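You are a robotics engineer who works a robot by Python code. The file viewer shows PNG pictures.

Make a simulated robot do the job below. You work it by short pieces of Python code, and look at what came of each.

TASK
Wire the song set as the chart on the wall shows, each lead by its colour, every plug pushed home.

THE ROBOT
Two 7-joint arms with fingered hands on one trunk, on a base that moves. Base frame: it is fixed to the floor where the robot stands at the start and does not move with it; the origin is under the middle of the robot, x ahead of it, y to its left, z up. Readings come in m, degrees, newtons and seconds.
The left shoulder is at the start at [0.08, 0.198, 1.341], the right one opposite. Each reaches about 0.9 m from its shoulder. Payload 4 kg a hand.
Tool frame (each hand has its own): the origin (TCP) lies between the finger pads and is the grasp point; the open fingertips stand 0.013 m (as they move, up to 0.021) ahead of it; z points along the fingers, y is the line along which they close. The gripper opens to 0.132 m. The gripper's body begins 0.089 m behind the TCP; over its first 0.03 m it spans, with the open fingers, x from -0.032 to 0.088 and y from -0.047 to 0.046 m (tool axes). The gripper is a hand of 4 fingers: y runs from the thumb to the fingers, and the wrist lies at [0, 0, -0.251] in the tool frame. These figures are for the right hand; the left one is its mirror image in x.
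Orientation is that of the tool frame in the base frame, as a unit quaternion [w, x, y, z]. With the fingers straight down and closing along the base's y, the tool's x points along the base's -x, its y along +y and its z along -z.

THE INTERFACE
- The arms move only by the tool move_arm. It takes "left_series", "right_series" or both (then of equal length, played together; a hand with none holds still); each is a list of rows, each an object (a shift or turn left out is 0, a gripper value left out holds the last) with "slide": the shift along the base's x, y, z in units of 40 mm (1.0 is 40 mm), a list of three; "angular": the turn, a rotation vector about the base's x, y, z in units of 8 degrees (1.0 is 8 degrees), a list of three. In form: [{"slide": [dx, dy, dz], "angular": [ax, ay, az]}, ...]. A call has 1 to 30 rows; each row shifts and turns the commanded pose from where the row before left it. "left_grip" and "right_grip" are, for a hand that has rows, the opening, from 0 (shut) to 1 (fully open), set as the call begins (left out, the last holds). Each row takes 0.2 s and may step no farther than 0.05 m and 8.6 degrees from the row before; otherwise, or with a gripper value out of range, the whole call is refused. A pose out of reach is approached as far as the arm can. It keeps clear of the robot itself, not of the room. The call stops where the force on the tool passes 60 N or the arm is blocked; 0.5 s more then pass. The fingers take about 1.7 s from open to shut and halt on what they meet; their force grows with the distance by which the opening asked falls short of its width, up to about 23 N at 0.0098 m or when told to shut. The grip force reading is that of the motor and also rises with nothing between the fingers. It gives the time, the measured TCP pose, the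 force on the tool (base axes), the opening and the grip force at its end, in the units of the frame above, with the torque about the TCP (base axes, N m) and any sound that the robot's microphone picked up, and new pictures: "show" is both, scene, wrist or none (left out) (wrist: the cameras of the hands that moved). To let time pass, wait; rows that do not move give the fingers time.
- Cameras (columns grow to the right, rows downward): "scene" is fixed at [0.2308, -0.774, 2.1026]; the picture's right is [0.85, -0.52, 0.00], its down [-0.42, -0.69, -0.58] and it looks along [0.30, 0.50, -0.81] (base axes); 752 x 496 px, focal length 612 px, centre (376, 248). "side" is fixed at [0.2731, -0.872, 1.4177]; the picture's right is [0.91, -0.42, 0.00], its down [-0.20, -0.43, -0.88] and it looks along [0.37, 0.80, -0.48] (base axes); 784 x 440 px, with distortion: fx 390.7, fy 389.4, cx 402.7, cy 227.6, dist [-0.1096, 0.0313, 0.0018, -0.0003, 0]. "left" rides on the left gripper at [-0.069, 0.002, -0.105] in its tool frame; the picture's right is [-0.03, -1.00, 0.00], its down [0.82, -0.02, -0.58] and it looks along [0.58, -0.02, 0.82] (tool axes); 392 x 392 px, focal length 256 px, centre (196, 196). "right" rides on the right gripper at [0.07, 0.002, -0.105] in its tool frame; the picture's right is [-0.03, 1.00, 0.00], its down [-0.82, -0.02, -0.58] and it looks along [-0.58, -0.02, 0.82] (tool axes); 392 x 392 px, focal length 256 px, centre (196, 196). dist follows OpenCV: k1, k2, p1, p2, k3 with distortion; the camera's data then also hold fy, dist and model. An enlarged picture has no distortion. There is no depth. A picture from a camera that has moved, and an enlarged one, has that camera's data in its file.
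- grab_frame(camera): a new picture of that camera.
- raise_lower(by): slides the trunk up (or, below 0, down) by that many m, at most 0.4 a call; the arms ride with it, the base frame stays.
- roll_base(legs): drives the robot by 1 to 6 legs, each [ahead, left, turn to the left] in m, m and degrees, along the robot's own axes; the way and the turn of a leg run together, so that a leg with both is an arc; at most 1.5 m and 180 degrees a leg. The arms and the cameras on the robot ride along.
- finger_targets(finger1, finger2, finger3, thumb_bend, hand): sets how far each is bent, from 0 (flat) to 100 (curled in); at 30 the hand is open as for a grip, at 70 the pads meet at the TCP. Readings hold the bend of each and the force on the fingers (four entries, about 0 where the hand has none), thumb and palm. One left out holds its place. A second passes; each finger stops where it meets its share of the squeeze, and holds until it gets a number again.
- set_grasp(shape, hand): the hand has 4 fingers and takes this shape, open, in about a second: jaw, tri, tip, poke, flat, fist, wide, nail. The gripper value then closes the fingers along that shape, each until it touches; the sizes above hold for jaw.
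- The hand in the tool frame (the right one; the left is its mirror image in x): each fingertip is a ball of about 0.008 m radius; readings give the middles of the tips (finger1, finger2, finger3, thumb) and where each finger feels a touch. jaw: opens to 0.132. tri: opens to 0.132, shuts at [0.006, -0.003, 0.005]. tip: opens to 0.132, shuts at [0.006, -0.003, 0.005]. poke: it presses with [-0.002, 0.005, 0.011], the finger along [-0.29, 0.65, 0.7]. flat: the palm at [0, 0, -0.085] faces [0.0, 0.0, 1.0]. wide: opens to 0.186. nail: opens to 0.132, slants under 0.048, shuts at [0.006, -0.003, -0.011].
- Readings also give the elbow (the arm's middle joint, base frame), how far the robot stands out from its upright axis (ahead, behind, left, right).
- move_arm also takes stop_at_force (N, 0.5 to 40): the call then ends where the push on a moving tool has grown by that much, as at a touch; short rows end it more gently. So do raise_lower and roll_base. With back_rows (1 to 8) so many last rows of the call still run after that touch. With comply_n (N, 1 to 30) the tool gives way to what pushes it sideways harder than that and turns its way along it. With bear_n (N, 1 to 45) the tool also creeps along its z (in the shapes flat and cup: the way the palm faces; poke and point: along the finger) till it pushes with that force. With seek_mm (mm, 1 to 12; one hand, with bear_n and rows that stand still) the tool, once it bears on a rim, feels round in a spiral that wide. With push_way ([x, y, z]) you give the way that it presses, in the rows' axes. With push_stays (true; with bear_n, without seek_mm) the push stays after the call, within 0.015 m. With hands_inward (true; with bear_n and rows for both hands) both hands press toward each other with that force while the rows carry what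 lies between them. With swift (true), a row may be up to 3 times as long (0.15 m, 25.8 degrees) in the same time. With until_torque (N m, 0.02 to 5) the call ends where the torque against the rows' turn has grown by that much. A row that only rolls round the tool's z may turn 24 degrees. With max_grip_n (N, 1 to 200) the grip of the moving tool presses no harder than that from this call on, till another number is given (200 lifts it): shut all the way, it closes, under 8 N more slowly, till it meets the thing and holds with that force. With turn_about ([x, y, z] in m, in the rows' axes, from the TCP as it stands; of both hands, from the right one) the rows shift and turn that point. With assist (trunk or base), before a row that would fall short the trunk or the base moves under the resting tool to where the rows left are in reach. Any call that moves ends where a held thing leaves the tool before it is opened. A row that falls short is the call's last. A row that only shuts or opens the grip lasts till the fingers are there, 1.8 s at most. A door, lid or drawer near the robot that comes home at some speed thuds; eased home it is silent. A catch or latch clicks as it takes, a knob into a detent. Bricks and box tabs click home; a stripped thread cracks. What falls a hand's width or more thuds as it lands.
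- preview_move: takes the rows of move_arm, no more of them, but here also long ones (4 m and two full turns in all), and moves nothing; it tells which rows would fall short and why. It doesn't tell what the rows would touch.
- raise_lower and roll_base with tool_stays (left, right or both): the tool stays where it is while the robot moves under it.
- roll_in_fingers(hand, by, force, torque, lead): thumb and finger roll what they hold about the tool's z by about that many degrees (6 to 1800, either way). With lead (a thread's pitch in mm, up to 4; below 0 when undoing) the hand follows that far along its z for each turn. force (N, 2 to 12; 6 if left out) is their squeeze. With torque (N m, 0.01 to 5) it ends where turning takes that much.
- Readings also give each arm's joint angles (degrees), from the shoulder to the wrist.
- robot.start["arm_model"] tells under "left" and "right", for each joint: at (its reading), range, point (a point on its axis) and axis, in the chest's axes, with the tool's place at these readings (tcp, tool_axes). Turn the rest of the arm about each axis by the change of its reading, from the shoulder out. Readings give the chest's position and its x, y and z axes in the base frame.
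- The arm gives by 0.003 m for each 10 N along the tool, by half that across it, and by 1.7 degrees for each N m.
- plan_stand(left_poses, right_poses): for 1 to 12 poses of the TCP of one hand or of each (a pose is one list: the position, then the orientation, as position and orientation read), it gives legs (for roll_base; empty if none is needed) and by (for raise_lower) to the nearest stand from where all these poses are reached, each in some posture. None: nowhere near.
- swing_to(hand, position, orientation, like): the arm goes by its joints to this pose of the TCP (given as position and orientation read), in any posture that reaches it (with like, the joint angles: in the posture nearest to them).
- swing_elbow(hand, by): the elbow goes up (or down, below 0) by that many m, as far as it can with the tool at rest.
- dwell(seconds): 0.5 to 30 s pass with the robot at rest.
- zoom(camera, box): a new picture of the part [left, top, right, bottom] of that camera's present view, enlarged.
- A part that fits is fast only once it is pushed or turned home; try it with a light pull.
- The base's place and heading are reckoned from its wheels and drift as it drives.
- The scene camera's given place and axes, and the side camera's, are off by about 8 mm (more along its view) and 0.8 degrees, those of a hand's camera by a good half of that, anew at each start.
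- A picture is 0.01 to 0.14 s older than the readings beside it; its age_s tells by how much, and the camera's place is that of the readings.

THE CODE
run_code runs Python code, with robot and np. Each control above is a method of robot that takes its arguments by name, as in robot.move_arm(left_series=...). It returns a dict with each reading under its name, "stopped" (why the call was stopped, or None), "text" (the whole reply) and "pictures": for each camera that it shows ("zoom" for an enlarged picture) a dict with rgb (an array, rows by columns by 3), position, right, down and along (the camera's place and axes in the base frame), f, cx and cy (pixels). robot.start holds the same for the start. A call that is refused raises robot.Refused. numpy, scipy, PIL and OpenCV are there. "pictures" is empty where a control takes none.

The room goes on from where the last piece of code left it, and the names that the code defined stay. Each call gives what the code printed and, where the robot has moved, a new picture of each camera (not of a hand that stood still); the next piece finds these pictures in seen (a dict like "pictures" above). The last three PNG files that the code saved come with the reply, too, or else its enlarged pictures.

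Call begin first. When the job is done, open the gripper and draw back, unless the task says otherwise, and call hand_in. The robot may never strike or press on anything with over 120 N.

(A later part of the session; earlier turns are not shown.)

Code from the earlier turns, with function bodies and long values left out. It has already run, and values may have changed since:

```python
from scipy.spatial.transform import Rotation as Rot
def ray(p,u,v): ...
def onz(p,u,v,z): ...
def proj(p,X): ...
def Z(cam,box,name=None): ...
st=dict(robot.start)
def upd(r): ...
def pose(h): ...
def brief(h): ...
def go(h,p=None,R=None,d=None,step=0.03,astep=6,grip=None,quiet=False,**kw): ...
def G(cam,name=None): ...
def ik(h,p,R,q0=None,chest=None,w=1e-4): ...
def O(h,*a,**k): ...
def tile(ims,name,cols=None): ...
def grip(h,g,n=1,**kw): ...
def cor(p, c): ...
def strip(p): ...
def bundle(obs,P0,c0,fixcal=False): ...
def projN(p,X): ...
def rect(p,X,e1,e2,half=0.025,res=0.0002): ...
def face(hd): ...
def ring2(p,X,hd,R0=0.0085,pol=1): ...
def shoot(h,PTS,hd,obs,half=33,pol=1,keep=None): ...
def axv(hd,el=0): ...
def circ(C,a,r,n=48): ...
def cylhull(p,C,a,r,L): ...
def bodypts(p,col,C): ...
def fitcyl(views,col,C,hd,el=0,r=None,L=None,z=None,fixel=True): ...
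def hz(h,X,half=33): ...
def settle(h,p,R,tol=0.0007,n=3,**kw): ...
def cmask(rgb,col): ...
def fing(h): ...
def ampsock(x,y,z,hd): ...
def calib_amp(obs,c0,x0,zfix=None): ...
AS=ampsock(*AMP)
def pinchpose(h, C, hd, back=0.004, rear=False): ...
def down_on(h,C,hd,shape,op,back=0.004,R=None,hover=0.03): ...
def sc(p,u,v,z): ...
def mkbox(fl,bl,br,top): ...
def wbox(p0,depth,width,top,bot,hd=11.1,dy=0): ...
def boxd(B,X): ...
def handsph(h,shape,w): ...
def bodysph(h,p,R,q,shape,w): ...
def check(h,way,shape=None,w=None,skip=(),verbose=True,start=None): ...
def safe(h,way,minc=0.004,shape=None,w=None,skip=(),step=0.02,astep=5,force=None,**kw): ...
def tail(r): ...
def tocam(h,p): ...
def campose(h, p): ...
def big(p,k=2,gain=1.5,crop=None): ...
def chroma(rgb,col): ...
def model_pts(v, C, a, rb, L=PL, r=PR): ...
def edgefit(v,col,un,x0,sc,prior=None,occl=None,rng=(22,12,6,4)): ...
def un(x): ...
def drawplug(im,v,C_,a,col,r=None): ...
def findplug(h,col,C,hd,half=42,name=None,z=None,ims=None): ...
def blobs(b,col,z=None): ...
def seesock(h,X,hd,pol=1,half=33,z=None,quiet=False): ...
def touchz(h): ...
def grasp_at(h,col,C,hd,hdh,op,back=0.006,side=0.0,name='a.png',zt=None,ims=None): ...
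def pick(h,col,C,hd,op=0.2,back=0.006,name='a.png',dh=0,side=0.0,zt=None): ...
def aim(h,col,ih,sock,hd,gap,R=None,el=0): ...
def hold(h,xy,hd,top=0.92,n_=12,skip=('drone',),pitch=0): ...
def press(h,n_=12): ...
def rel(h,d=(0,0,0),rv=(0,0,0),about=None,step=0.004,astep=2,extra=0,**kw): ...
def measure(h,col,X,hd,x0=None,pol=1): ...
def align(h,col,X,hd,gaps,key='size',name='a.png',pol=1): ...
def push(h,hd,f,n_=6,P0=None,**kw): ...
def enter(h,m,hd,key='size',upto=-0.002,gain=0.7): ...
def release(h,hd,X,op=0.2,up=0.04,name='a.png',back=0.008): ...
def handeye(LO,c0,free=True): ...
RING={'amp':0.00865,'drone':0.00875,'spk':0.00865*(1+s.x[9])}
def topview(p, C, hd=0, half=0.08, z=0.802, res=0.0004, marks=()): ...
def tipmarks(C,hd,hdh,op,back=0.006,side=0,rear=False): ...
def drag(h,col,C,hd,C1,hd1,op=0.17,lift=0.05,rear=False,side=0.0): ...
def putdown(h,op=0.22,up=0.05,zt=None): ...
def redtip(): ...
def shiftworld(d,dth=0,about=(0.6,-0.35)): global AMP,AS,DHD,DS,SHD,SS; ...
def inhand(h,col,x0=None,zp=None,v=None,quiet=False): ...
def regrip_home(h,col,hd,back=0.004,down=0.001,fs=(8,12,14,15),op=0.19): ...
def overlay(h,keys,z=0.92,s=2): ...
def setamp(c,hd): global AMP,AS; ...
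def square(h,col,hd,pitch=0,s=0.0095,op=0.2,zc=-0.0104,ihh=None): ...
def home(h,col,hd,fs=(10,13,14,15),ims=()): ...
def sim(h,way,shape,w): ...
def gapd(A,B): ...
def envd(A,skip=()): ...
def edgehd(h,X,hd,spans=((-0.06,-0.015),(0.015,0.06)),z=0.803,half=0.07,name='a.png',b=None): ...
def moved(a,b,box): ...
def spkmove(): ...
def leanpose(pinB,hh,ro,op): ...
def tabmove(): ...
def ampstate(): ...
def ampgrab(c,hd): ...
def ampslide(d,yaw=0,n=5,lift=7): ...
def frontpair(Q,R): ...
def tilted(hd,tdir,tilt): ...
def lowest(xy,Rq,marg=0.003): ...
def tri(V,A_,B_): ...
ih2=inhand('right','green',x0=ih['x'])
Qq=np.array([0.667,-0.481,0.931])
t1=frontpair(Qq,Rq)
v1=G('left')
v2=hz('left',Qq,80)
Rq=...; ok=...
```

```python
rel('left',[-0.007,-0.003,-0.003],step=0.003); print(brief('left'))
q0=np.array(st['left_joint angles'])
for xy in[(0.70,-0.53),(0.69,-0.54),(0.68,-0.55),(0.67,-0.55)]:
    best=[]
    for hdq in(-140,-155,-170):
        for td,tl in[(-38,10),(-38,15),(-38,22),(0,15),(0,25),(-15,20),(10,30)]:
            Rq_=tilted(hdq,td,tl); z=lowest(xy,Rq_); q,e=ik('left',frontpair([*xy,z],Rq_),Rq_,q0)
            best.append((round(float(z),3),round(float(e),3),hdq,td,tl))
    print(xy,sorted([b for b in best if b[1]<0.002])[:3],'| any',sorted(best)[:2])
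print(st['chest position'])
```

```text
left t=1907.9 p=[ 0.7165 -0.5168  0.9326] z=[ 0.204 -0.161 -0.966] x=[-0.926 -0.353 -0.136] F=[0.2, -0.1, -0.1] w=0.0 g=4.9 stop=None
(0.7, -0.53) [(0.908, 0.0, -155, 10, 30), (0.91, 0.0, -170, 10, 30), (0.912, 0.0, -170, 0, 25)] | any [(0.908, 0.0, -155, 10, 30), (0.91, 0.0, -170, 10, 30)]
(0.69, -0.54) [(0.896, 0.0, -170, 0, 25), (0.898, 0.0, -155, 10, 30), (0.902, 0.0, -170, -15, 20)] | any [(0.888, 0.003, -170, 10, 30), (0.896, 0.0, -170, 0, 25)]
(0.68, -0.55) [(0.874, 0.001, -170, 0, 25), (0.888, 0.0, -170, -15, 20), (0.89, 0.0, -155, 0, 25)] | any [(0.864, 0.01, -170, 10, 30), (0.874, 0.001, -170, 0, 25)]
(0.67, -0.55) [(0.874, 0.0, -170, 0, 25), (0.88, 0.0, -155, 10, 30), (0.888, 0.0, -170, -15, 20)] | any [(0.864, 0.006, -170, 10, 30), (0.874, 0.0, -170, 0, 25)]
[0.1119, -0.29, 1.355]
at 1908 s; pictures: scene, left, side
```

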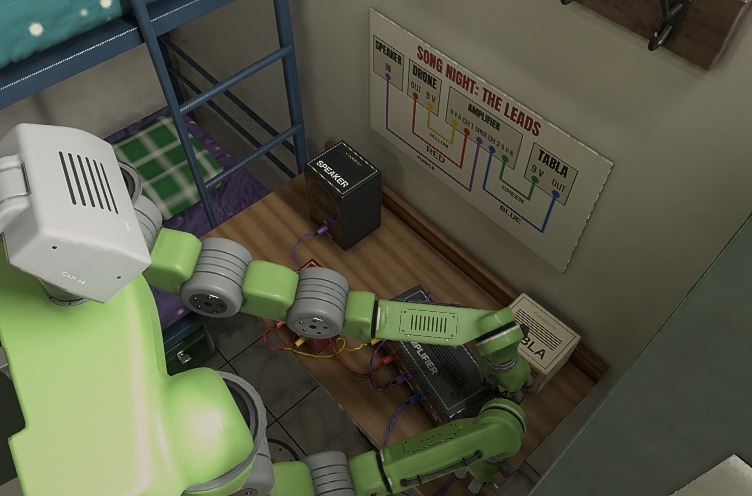

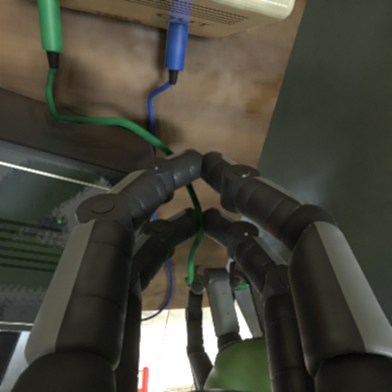

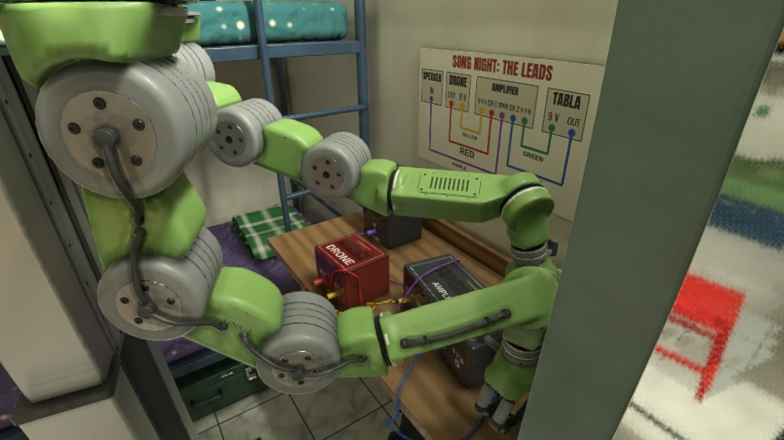

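```python
Rq=tilted(-162,-30,15)
PLq=frontpair([0.672,-0.535,0.914],Rq); PR=np.array([0.555,-0.60,0.842])
A=sim('left',[(PLq,Rq)],'jaw',0.002); B=sim('right',[(PR,O('right',-80))],'nail',0.008); print(envd(A),envd(B),gapd(A,B),A[3],B[3])
if gapd(A,B)>0.008 and min(envd(A).values())>0.001:
    pl,Rl=pose('left'); pr,Rr=pose('right'); n_=10
    rvl=np.degrees(Rot.from_matrix(Rq@Rl.T).as_rotvec())
    rowsL=[{'slide':list(map(float,(PLq-pl)/n_/0.04)),'angular':list(map(float,rvl/n_/8))}]*n_; rowsR=[{'slide':list(map(float,(PR-pr)/n_/0.04))}]*n_
    r=upd(robot.move_arm(left_series=rowsL,right_series=rowsR,stop_at_force=2.5)); print(brief('left')); print(brief('right')); fing('right')
tile([big(G('left'),2,1.4)],'a.png')
```

```text
{'amp': 0.004} {'cab': 0.037} 0.038248995682504915 3.099353565466535e-08 1.387024622407099e-08
left t=1912.3 p=[ 0.6857 -0.5292  0.9233] z=[ 0.225 -0.129 -0.966] x=[-0.931 -0.32  -0.174] F=[1.4, 0.1, 0.0] w=0.0 g=5.6 stop=None
right t=1912.3 p=[ 0.556  -0.6006  0.8406] z=[ 0.003  0.003 -1.   ] x=[-0.175  0.985  0.003] F=[-0.1, 0.7, -0.4] w=0.0 g=8.8 stop=None
  tips [[0.0188, 0.0049, -0.0099], [-0.0179, 0.011, -0.011], [-0.0182, -0.0097, -0.0116], [0.0181, -0.0079, -0.0084]] ff [0.0, 8.4, 8.4, 0.1, 0.0, 0.0] bend [75.0, 73.0, 74.0, 61.0] touch [None, [-0.0181, 0.0053, -0.0079], [-0.0175, -0.0051, -0.0077], None]
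at 1912 s; pictures: scene, right, left, side, a.png
```

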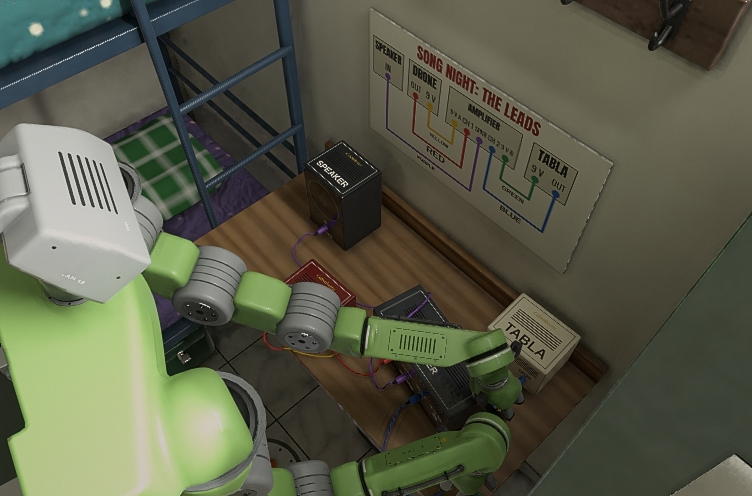

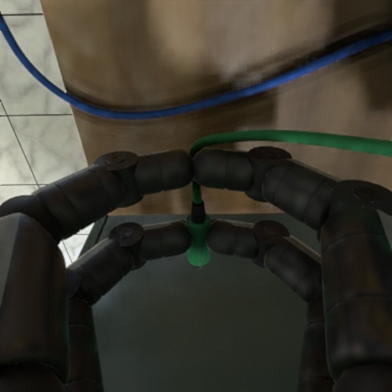

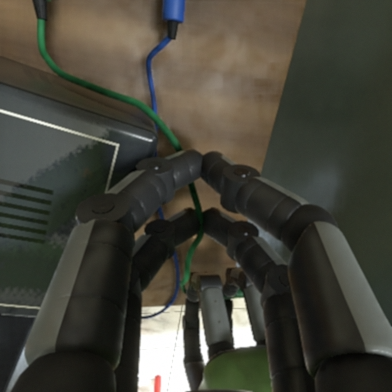

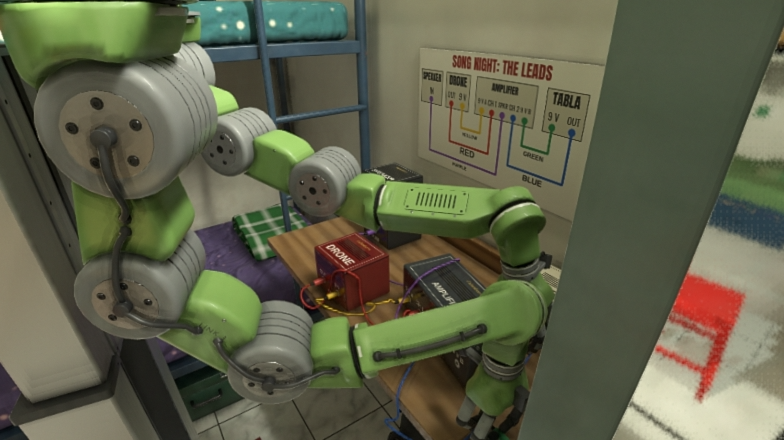

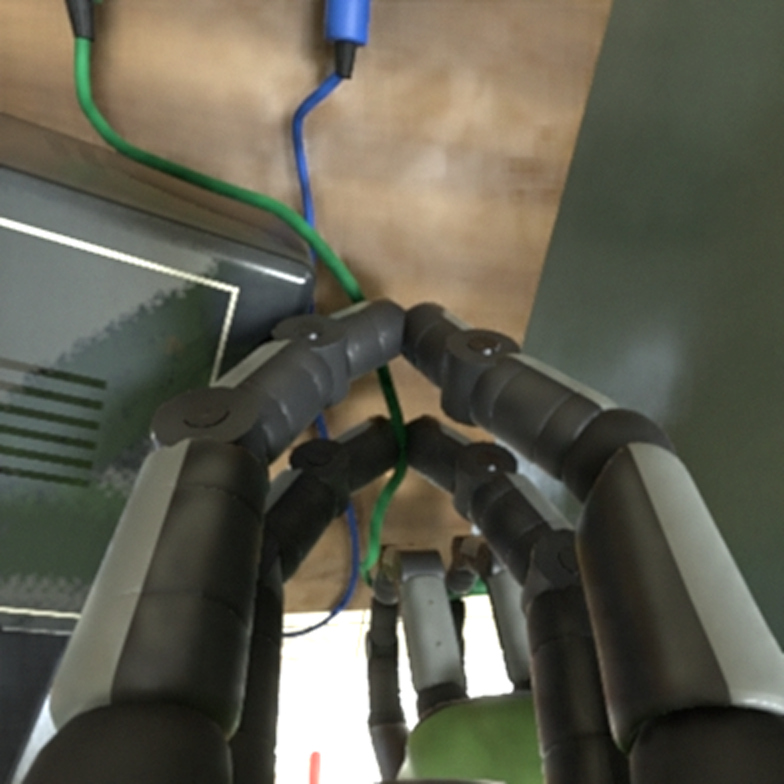

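```python
rel('left',[0,-0.004,0.002],step=0.003); grip('left',0.11,n=2,max_grip_n=200)
r=rel('right',[-0.012,0,-0.008],step=0.004,stop_at_force=2); print(brief('right'))
r=rel('left',[0.0,0.004,0.035],step=0.007,stop_at_force=3); print(brief('left'))
a=G('left')
ok=safe('left',[(np.array([0.68,-0.47,1.02]),tilted(-150,-38,12))],minc=0.008,force=4); fing('right')
tile([big(a,1,1.4),big(G('left'),1,1.4),big(G('right'),1,1.4)],'a.png')
```

```text
right t=1917.8 p=[ 0.5439 -0.5994  0.8325] z=[ 0.003  0.003 -1.   ] x=[-0.173  0.985  0.003] F=[0.9, -0.5, 0.2] w=0.0 g=8.9 stop=None
left t=1919.7 p=[ 0.6851 -0.5286  0.9587] z=[ 0.223 -0.13  -0.966] x=[-0.932 -0.318 -0.173] F=[0.3, 0.2, -0.7] w=0.0138 g=0.0 stop=None
clear {} ik 0.0 [-37.  36.  31.  44. 137. 124. -65.]
left t=1923.7 p=[ 0.6816 -0.47    1.0206] z=[ 0.162 -0.125 -0.979] x=[-0.856 -0.511 -0.076] F=[0.1, 0.4, -0.8] w=0.0138 g=0.0 stop=None err 1.7 mm 0.5 deg
  tips [[0.0188, 0.0049, -0.0099], [-0.0179, 0.011, -0.011], [-0.0182, -0.0097, -0.0116], [0.0181, -0.0079, -0.0084]] ff [0.0, 8.5, 8.5, 0.1, 0.0, 0.1] bend [75.0, 73.0, 74.0, 61.0] touch [None, [-0.0181, 0.005, -0.0076], [-0.0177, -0.0053, -0.0081], None]
at 1924 s; pictures: scene, right, left, side, a.png
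```

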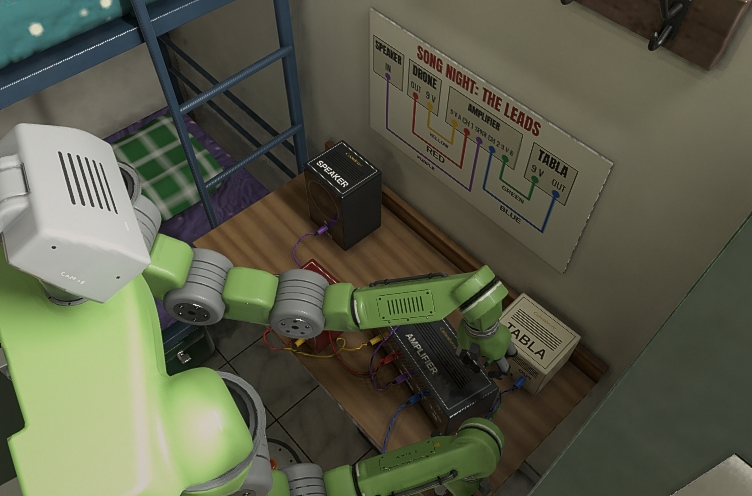

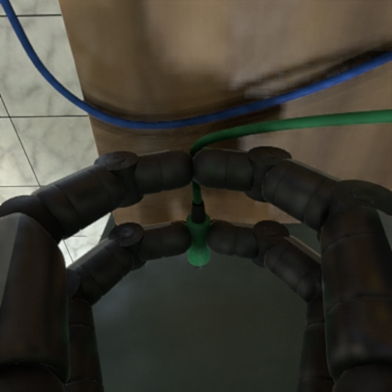

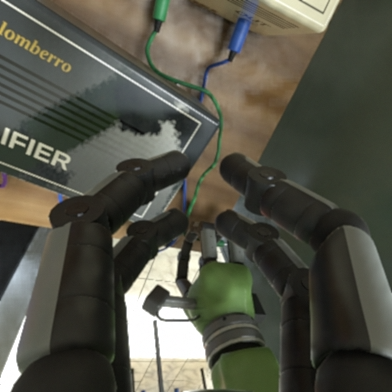

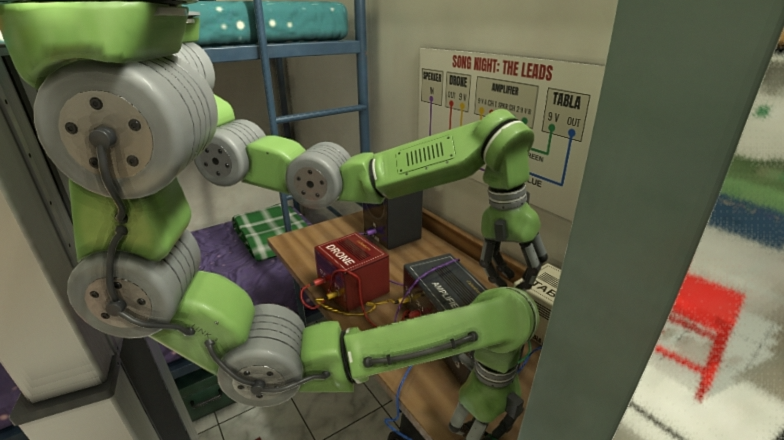

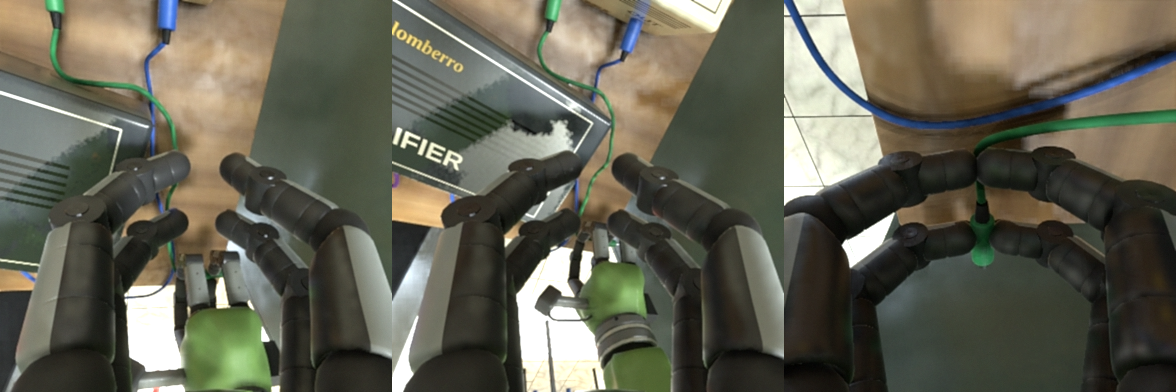

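```python
ok=safe('left',[(np.array([0.66,-0.33,1.04]),tilted(-110,-50,15))],minc=0.01)
check('right',[(np.array([0.49,-0.585,0.826]),O('right',-80))])
r=go('right',np.array([0.49,-0.585,0.826]),O('right',-80),step=0.003,stop_at_force=1.8); fing('right'); PT=pose('right')[0]
a=G('right'); zs=Z('side',[400,320,560,440])
rel('right',[0.008,0,0],step=0.004)
tile([big(zs,1,1.8),big(a,1,1.4)],'a.png')
```

```text
clear {} ik 0.0 [-23.  11.  49.  65. 130. 145. -51.]
left t=1926.4 p=[ 0.66   -0.3295  1.0397] z=[ 0.172 -0.194 -0.966] x=[-0.352 -0.928  0.124] F=[0.7, -0.6, 0.9] w=0.0139 g=0.0 stop=None err 0.6 mm 0.4 deg
clear {'table': (0.03, 'hand', 0, 1.0)} ik 0.0 [ 17. -26.  43.  85. 134. 128. 107.]
right t=1930.7 p=[ 0.4957 -0.5858  0.8279] z=[ 0.003  0.003 -1.   ] x=[-0.173  0.985  0.003] F=[0.9, 0.5, 0.0] w=0.0 g=8.7 stop=stopped in row 19 (right hand): the force on the tool changed by as much as was asked; the commanded pose now lies on the row's line, as far along as the tool got err 6.1 mm 0.2 deg
  tips [[0.0178, 0.0055, -0.0095], [-0.0179, 0.011, -0.011], [-0.0182, -0.0097, -0.0116], [0.0181, -0.0079, -0.0084]] ff [0.0, 8.5, 8.5, 0.1, 0.0, 0.0] bend [75.0, 73.0, 74.0, 61.0] touch [None, [-0.018, 0.0065, -0.0072], [-0.0175, -0.0047, -0.0064], None]
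at 1932 s; pictures: scene, right, left, side, a.png
```

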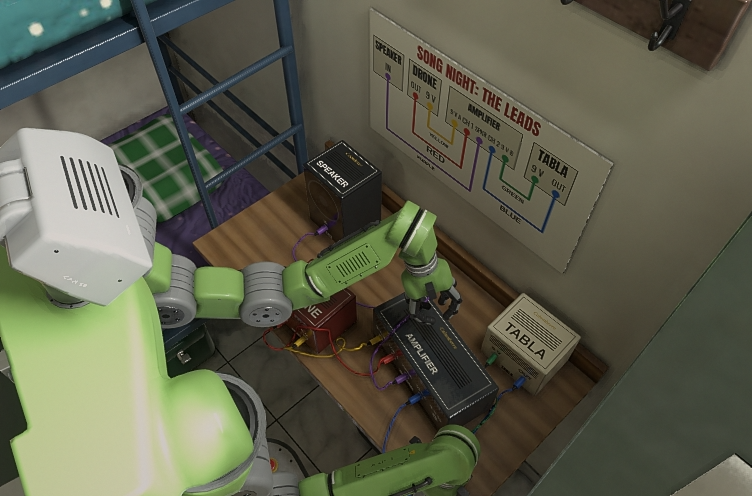

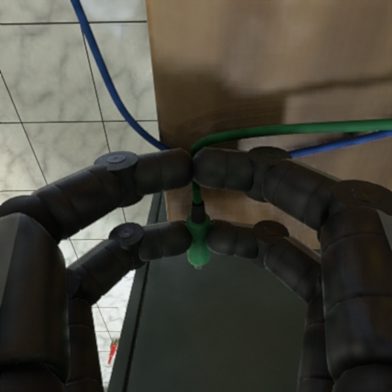

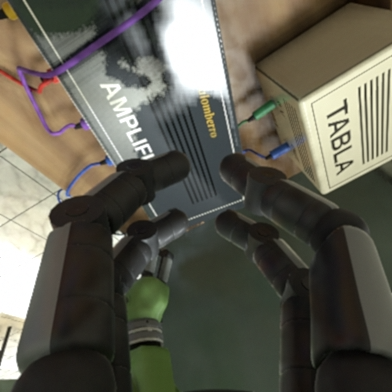

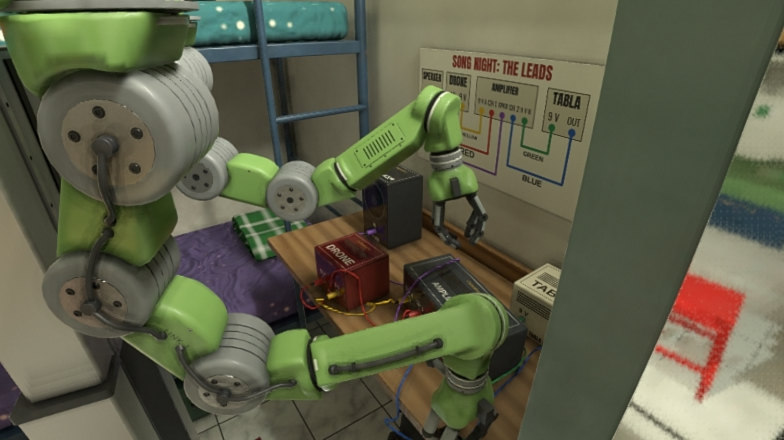

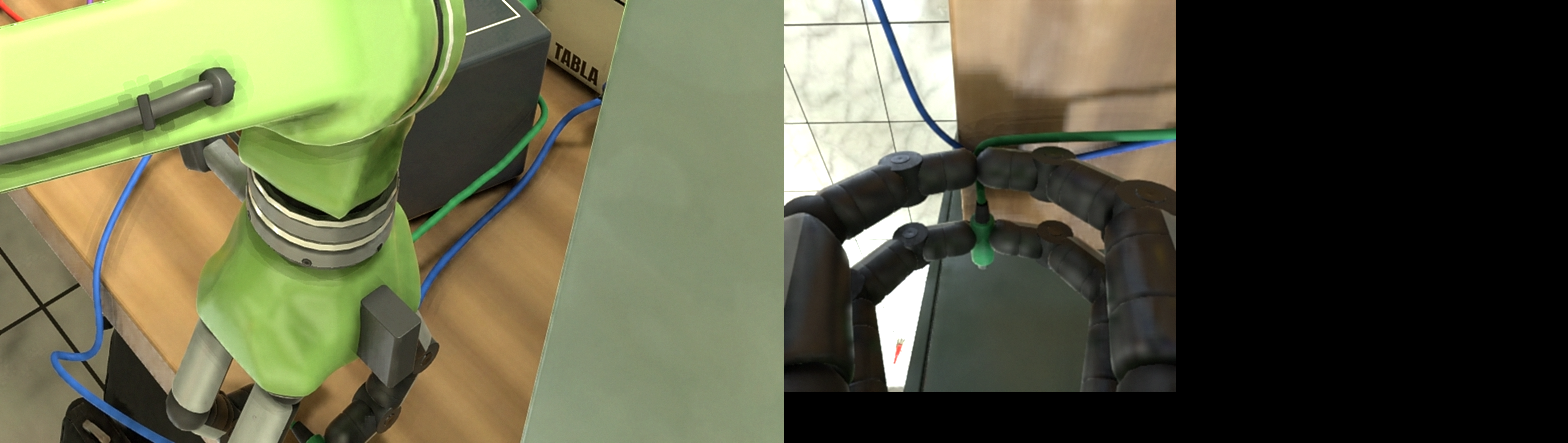

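```python
wy=[(np.array([0.512,-0.583,0.892]),O('right',-80)),(np.array([0.535,-0.578,0.895]),O('right',-40)),(np.array([0.548,-0.562,0.895]),O('right',-1.5))]
ok=safe('right',wy,minc=0.004,step=0.006,astep=4,force=2.5); print(ok); fing('right')
ih2=inhand('right','green',x0=ih2['x'])
zs=Z('side',[400,320,560,440])
tile([big(zs,1,1.8),big(G('right'),1,1.4)],'a.png')
```

```text
clear {'amp': (0.018, 'hand', 2, 1.0)} ik 0.0 [ 11. -24.  64.  67. 128. 137.  28.]
right t=1939.5 p=[ 0.5475 -0.5599  0.8942] z=[-0.002  0.006 -1.   ] x=[-1.     0.028  0.002] F=[0.7, -0.1, -0.8] w=0.0 g=8.8 stop=None err 2.3 mm 0.4 deg
True
  tips [[0.0178, 0.0055, -0.0095], [-0.0179, 0.011, -0.011], [-0.0183, -0.0113, -0.011], [0.0179, -0.0085, -0.0102]] ff [0.1, 8.8, 8.6, 0.0, 0.0, 0.1] bend [75.0, 73.0, 74.0, 61.0] touch [None, [-0.0178, 0.0059, -0.0069], [-0.0184, -0.0054, -0.0069], None]
in hand y,s,z mm [ 0.2  7.6 -6.4] touch z -6.3 yaw/pitch [-1.3  1.8] rb 3.8 dr -0.05 med 0.029 [21, 8, 17]
at 1940 s; pictures: scene, right, side, a.png
```

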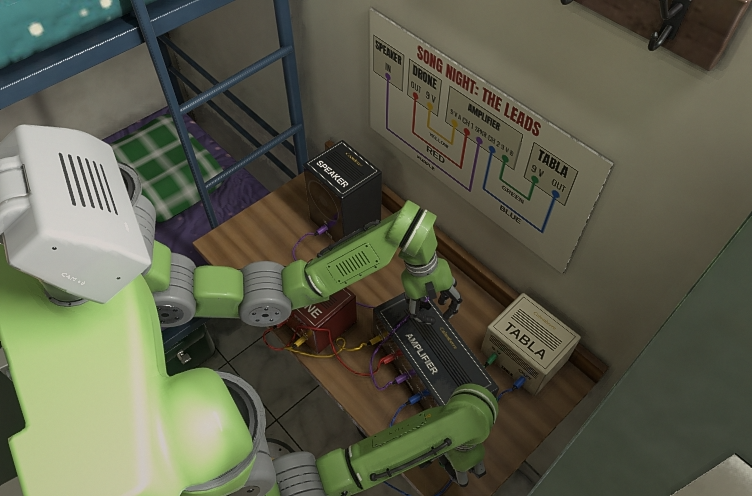

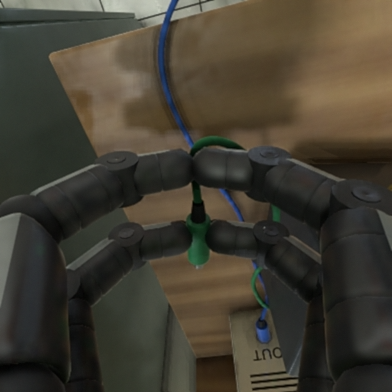

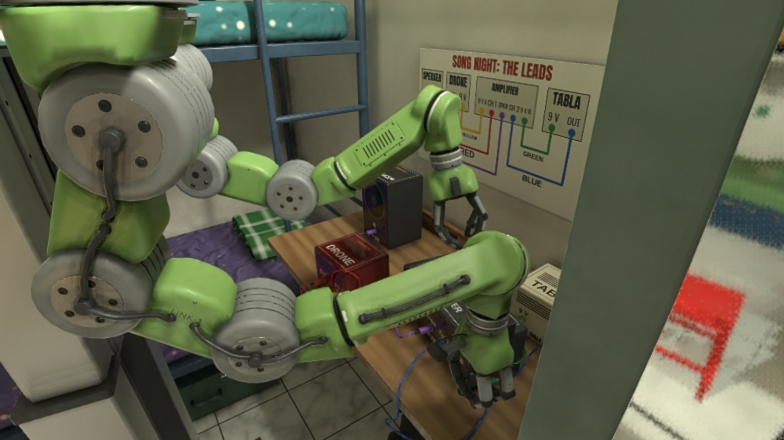

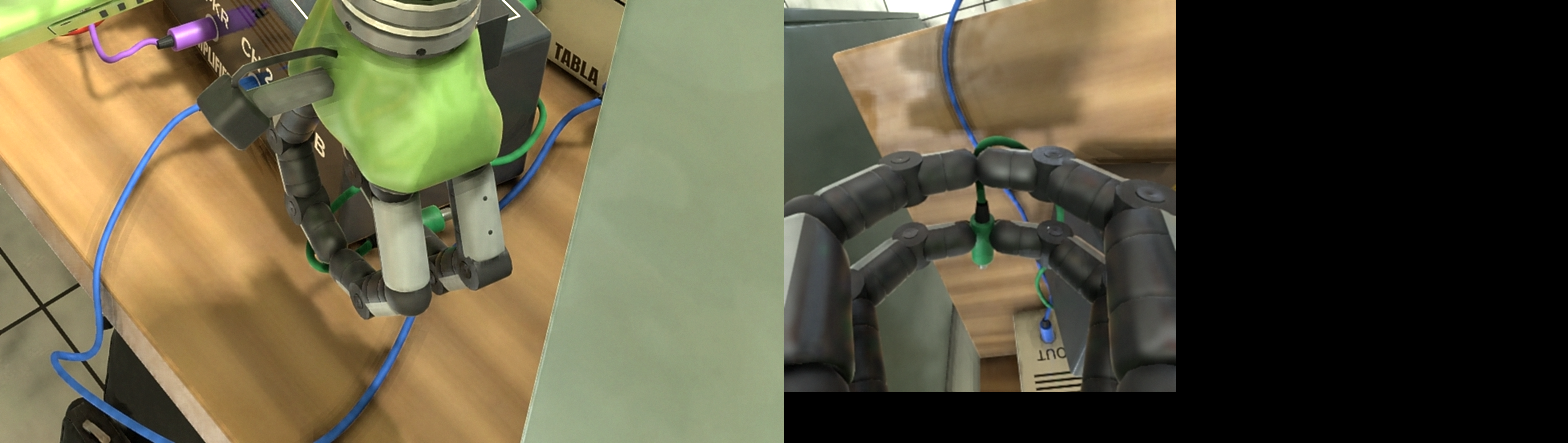

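```python
R=O('right',-1.5)
ok=safe('right',[(np.array([0.53,-0.525,0.90]),R),(np.array([0.528,-0.48,0.90]),R)],minc=0.003,step=0.005,astep=4,force=2.2); print(ok); fing('right')
zs=Z('side',[400,310,540,420])
tile([big(zs,1,1.8),big(G('right'),1,1.4)],'a.png')
```

```text
clear {'amp': (0.02, 'hand', 0, 0.5)} ik 0.0 [ -1. -32.  68.  71. 128. 137.  41.]
right t=1943.9 p=[ 0.53   -0.4796  0.9003] z=[ 0.002 -0.004 -1.   ] x=[-1.     0.022 -0.002] F=[0.7, -0.5, -0.4] w=0.0 g=9.0 stop=None err 2.1 mm 0.4 deg
True
  tips [[0.0178, 0.0055, -0.0095], [-0.0179, 0.011, -0.011], [-0.0183, -0.0113, -0.011], [0.0172, -0.0084, -0.0085]] ff [0.1, 8.8, 8.7, 0.0, 0.0, 0.0] bend [75.0, 73.0, 74.0, 61.0] touch [None, [-0.0178, 0.0059, -0.0069], [-0.0186, -0.0049, -0.0067], None]
at 1944 s; pictures: scene, right, side, a.png
```

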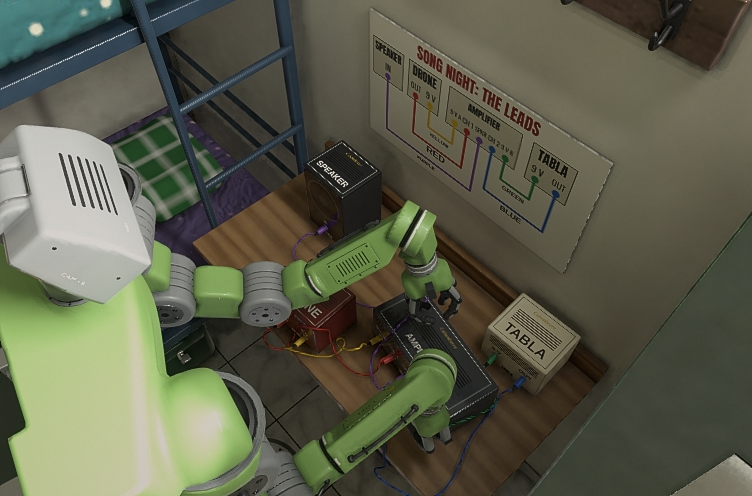

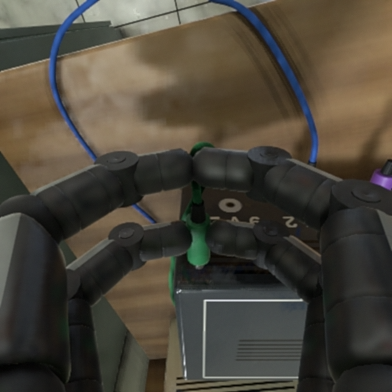

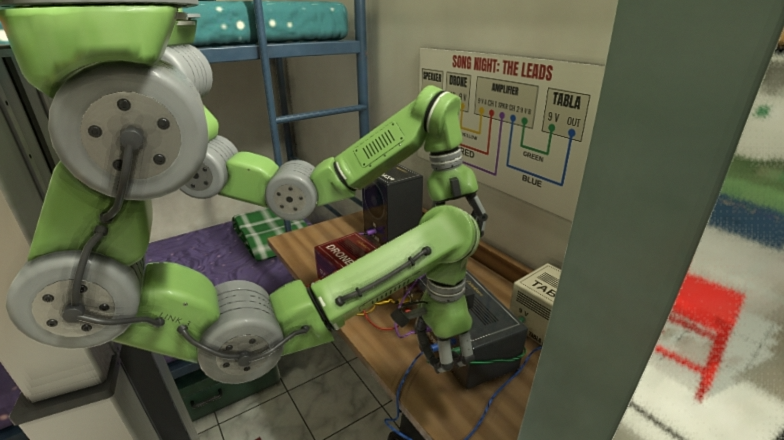

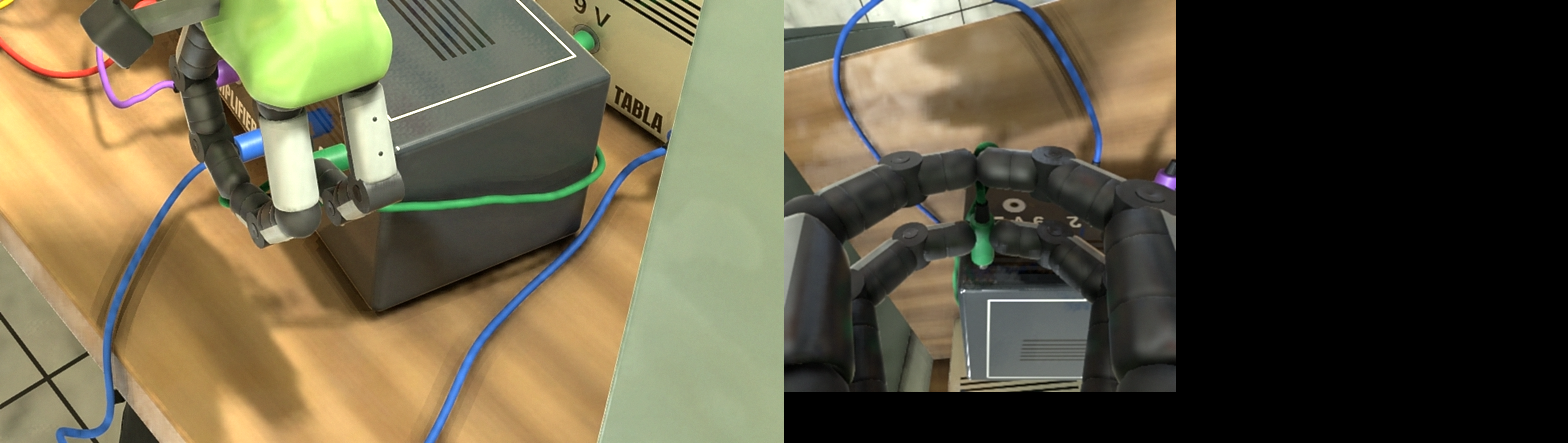

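```python
R0=RING['amp']
ss=seesock('right',AS['9VB'],-1.5); print(AS['9VB'],ss['ok'])
ok=safe('right',[(np.array([0.527,-0.455,0.89]),R),(np.array([0.524,-0.452,0.862]),R)],minc=0.003,step=0.005,astep=4,force=2.5); print(ok); fing('right')
ih2=inhand('right','green',x0=ih2['x'])
zs=Z('side',[400,310,540,420])
tile([big(zs,1,1.8),big(G('right'),1,1.4)],'a.png')
```

```text
ring score 0.91 rms 0.018 on face [ 0.587  -0.458   0.8382] on z [ 0.5853 -0.4582  0.8405] by size [ 0.5819 -0.4587  0.8449]
[ 0.5871 -0.4528  0.8405] True
clear {'amp': (0.031, 'hand', 0, 1.0)} ik 0.0 [ -6. -31.  62.  71. 134. 128.  51.]
HALT right t=1946.0 p=[ 0.5269 -0.4561  0.8902] z=[ 0.002 -0.004 -1.   ] x=[-1.     0.03  -0.002] F=[3.1, -1.6, -0.3] w=0.0 g=9.1 stop=stopped in row 6 (right hand): the force on the tool changed by as much as was asked; the commanded pose now lies on the row's line, as far along as the tool got
False
  tips [[0.0178, 0.0055, -0.0095], [-0.0179, 0.011, -0.011], [-0.0183, -0.0113, -0.011], [0.0172, -0.0084, -0.0085]] ff [0.0, 8.8, 8.7, 0.0, 0.0, 0.1] bend [75.0, 73.0, 74.0, 61.0] touch [None, [-0.0186, 0.0059, -0.007], [-0.0177, -0.0055, -0.0067], None]
in hand y,s,z mm [ 0.2  7.6 -6.3] touch z -6.2 yaw/pitch [-1.2  2.1] rb 3.9 dr 0.14 med 0.025 [21, 8, 17]
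at 1946 s; pictures: scene, right, side, a.png
```

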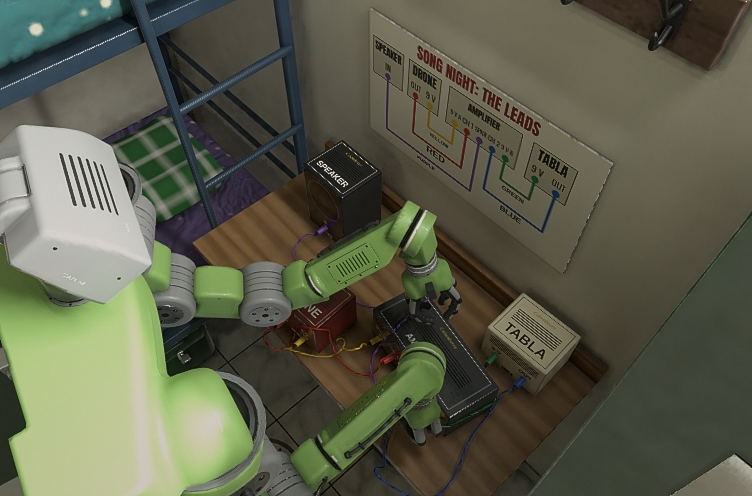

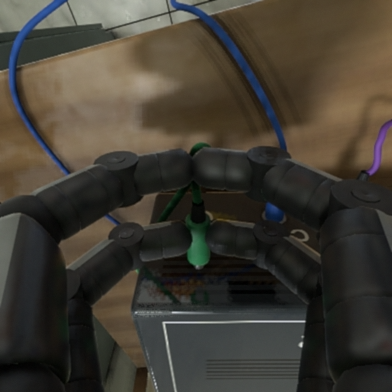

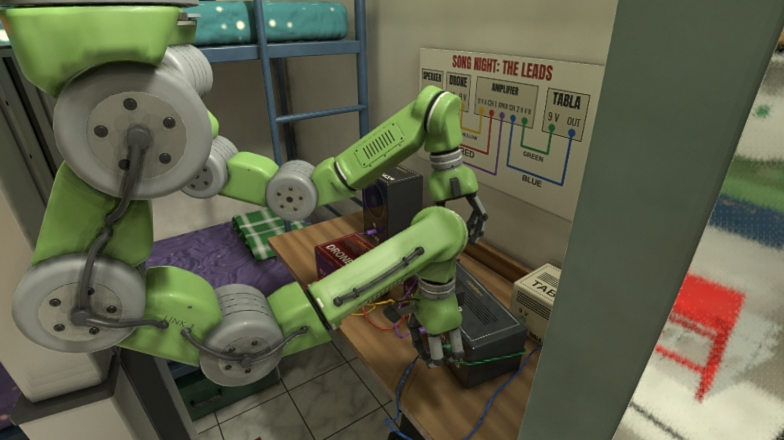

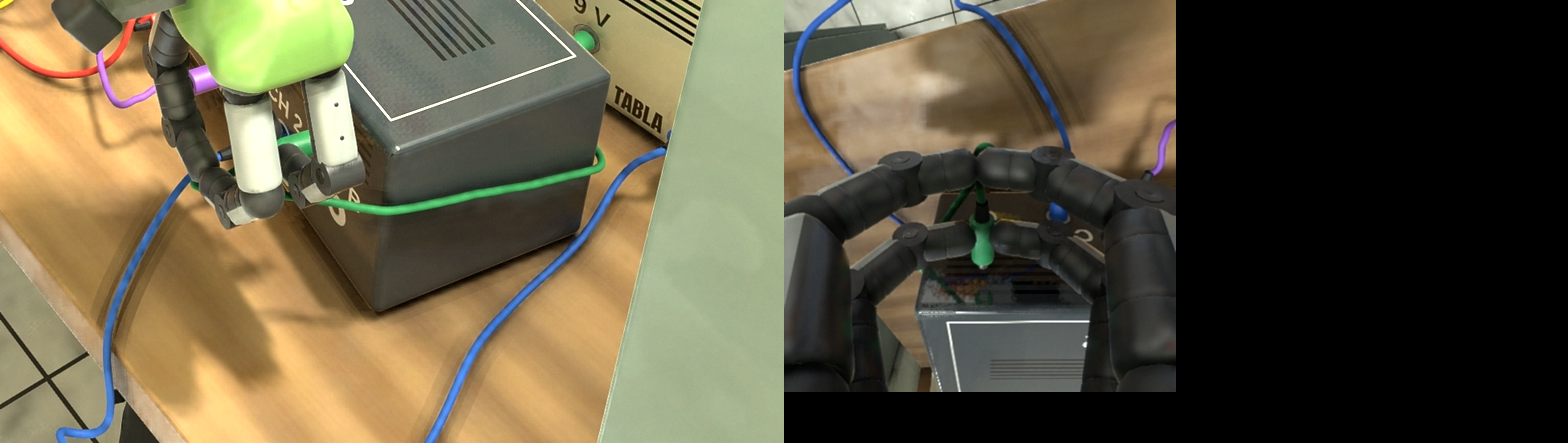

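```python
r=go('right',np.array([0.528,-0.473,0.886]),R,step=0.004)
r=go('right',np.array([0.528,-0.473,0.834]),R,step=0.004,stop_at_force=3.5); fing('right')
ih2=inhand('right','green',x0=ih2['x'])
zs=Z('side',[400,310,540,420])
tile([big(zs,1,1.8),big(G('right'),1,1.4)],'a.png')
```

```text
right t=1947.4 p=[ 0.528  -0.4722  0.885 ] z=[-0.008  0.002 -1.   ] x=[-1.     0.024  0.008] F=[0.0, 0.3, -0.8] w=0.0 g=9.0 stop=None err 1.3 mm 0.5 deg
right t=1950.4 p=[ 0.5271 -0.4735  0.8353] z=[ 0.004  0.006 -1.   ] x=[-1.     0.026 -0.004] F=[0.7, 0.1, -0.4] w=0.0 g=9.0 stop=None err 1.7 mm 0.4 deg
  tips [[0.0178, 0.0055, -0.0095], [-0.0179, 0.011, -0.011], [-0.0183, -0.0113, -0.011], [0.0172, -0.0084, -0.0085]] ff [0.1, 8.8, 8.6, 0.0, 0.1, 0.1] bend [75.0, 73.0, 74.0, 61.0] touch [None, [-0.0177, 0.0061, -0.0072], [-0.0178, -0.005, -0.0072], None]
in hand y,s,z mm [ 0.2  7.5 -6.4] touch z -6.6 yaw/pitch [-1.3  1.6] rb 3.9 dr 0.02 med 0.03 [21, 8, 17]
at 1950 s; pictures: scene, right, side, a.png
```

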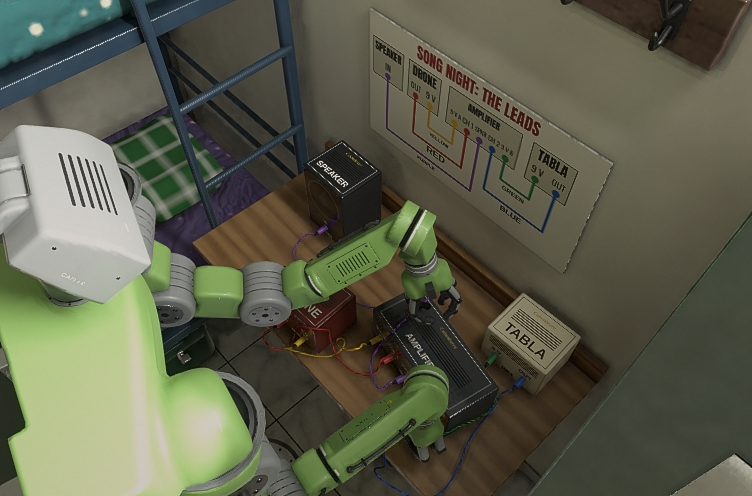

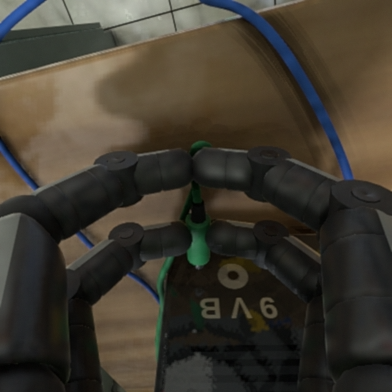

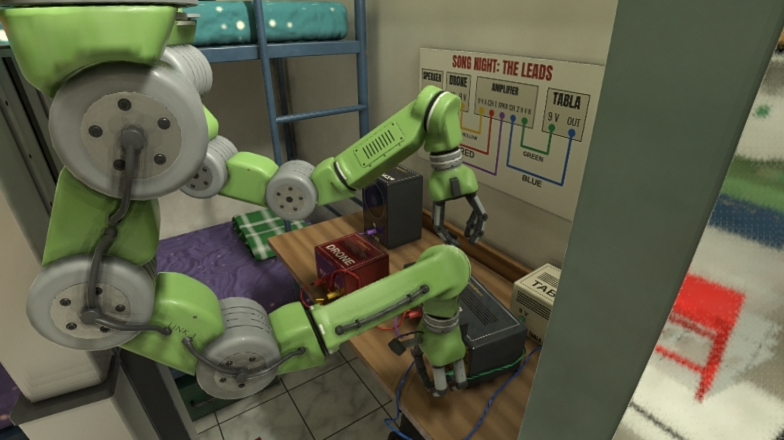

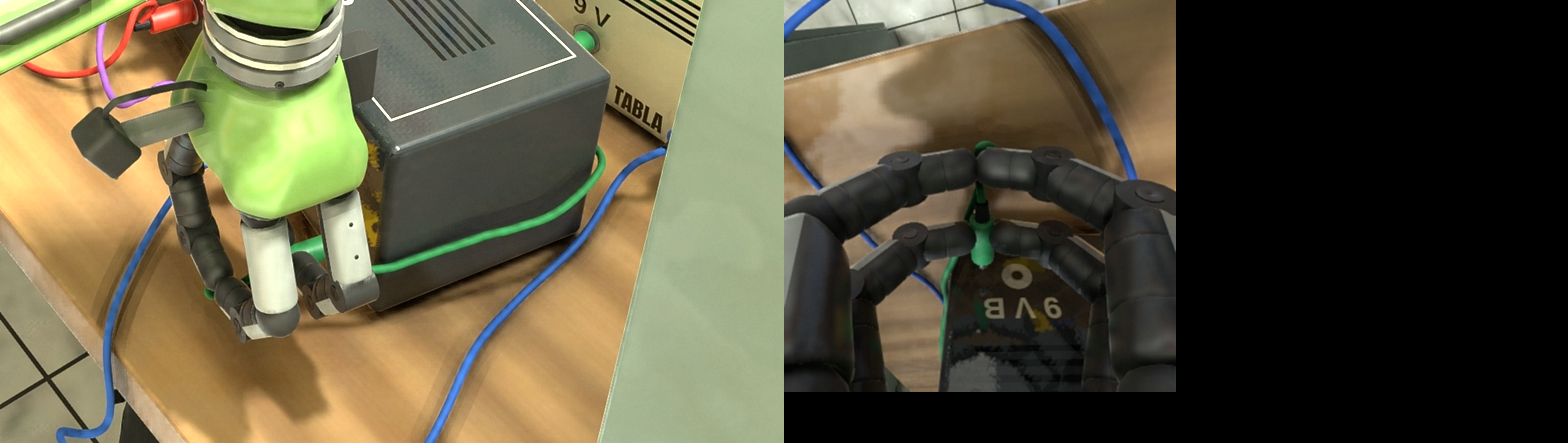

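```python
X=np.array([0.5853,-0.4582,0.8405]); hd=-1.5
m=measure('right','green',X,hd,x0=ih2['x']); print(m['S'],m['tip'])
tile([m['ih']['im'],big(m['ss']['pic'],1,1.5)],'a.png')
```

```text
in hand y,s,z mm [ 0.2  7.5 -6.4] touch z -6.6 yaw/pitch [-1.3  1.6] rb 3.9 dr 0.03 med 0.032 [21, 8, 17]
ok True gap,left,up mm: size [ 6.4 19.5  1.2] z [ 9.6 20.  -1.3] | yaw err 1.1 elev -1.5 sock [ 0.5822 -0.4582  0.843 ]
{'size': array([ 0.5822, -0.4582,  0.843 ]), 'z': array([ 0.5854, -0.4578,  0.8405]), 'face': array([ 0.5853, -0.4579,  0.8406])} [ 0.5753 -0.4776  0.8418]
at 1950 s; pictures: a.png
```

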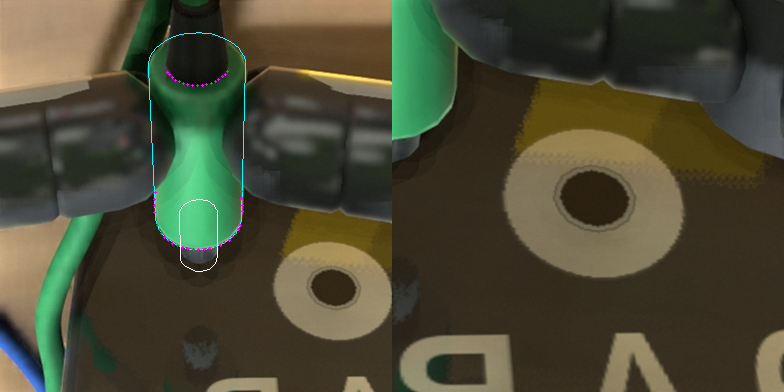

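```python
e=m['e']['z']; n_=axv(hd); l=axv(hd+90); X=m['S']['z']
r=rel('right',n_*(e[0]-0.007)+l*e[1]+[0,0,e[2]],np.array([0,0,m['dy']])+l*m['el'],about=m['tip']-m['P'],extra=1,step=0.004,stop_at_force=5); print(brief('right'))
m2=measure('right','green',X,hd,x0=m['ih']['x']); d=X-m2['tip']; print('vs first estimate',(np.array([d@n_,d@l,d[2]])*1000).round(1))
tile([m2['ih']['im'],big(m2['ss']['pic'],1,1.5)],'a.png')
```

```text
right t=1952.2 p=[ 0.5304 -0.4555  0.8338] z=[ 0.024 -0.002 -1.   ] x=[-1.     0.006 -0.024] F=[1.2, -0.4, 0.0] w=0.0 g=8.9 stop=None
in hand y,s,z mm [ 0.2  7.4 -6.5] touch z -6.6 yaw/pitch [-1.3  1.8] rb 3.9 dr 0.05 med 0.03 [21, 8, 17]
ok True gap,left,up mm: size [3.8 0.1 3.4] z [4.7 0.1 2.7] | yaw err 0.1 elev -0.3 sock [ 0.5823 -0.4575  0.8412]
vs first estimate [ 6.9 -0.2  2.7]
at 1952 s; pictures: scene, right, side, a.png
```

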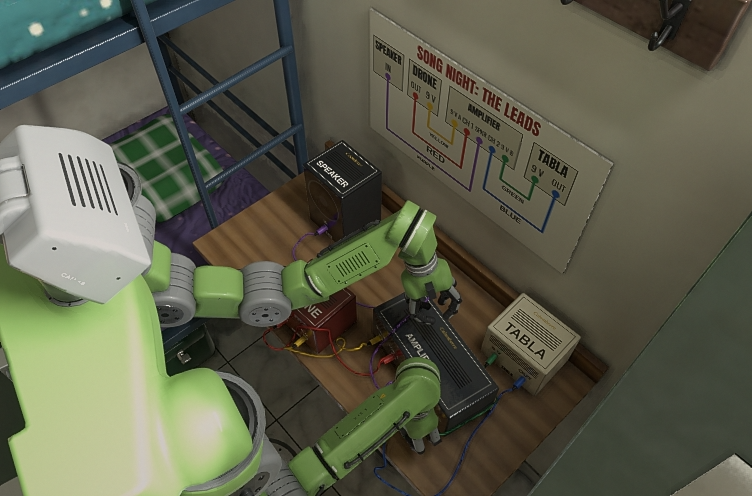

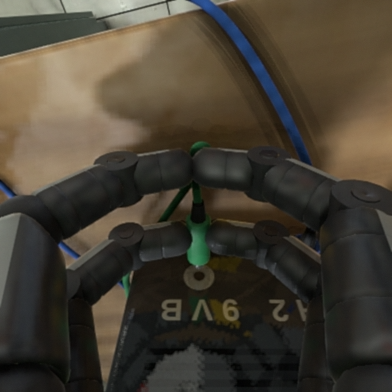

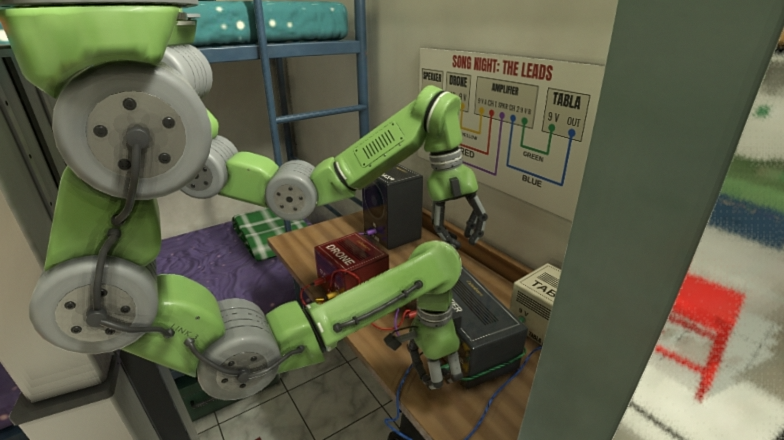

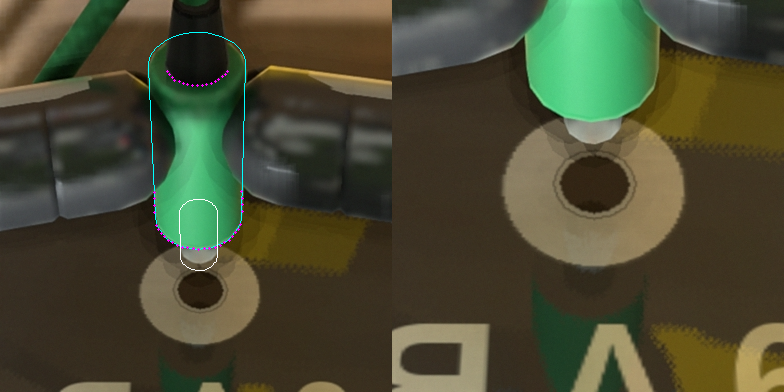

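```python
zp=m2['ss']['pic']; P2,R2=campose('right',zp); ih3=m2['ih']
Cf=P2+R2@(ih3['C']+ih3['a']*0.014); top=Cf+[0,0,0.006]; print('rim top px',proj(zp,top),Cf)
g=zp['rgb'][:,195:205].astype(float).mean(1); gg=g[:,1]-g[:,0]
print([(i,int(gg[i])) for i in range(112,128,2)]); print([(i,int(gg[i])) for i in range(308,332,2)])
uv,sc_,rad,rms,Xc=ring2(zp,X,hd); o,d=ray(zp,*uv)
for row in(318,322,326):
    a=onz(zp,200,120.5,top[2]); b=onz(zp,200,row,top[2]); xf=(a[0]+b[0])/2; S=o+d*(xf-o[0])/d[0]
    print(row,'gap',round((xf-a[0]-0.009)*1000,1),'up',round((S[2]-Cf[2])*1000,1))
tile([big(zp,2,2.5)],'a.png')
```

```text
rim top px [199.4218 121.9374] [ 0.5695 -0.4573  0.8378]
[(112, 82), (114, 82), (116, 84), (118, 81), (120, 63), (122, 21), (124, 1), (126, 1)]
[(308, -6), (310, -6), (312, -6), (314, -6), (316, -2), (318, 3), (320, 9), (322, 15), (324, 16), (326, 14), (328, 12), (330, 11)]
318 gap 6.5 up 1.5
322 gap 6.9 up 1.3
326 gap 7.2 up 1.0
at 1952 s; pictures: a.png
```

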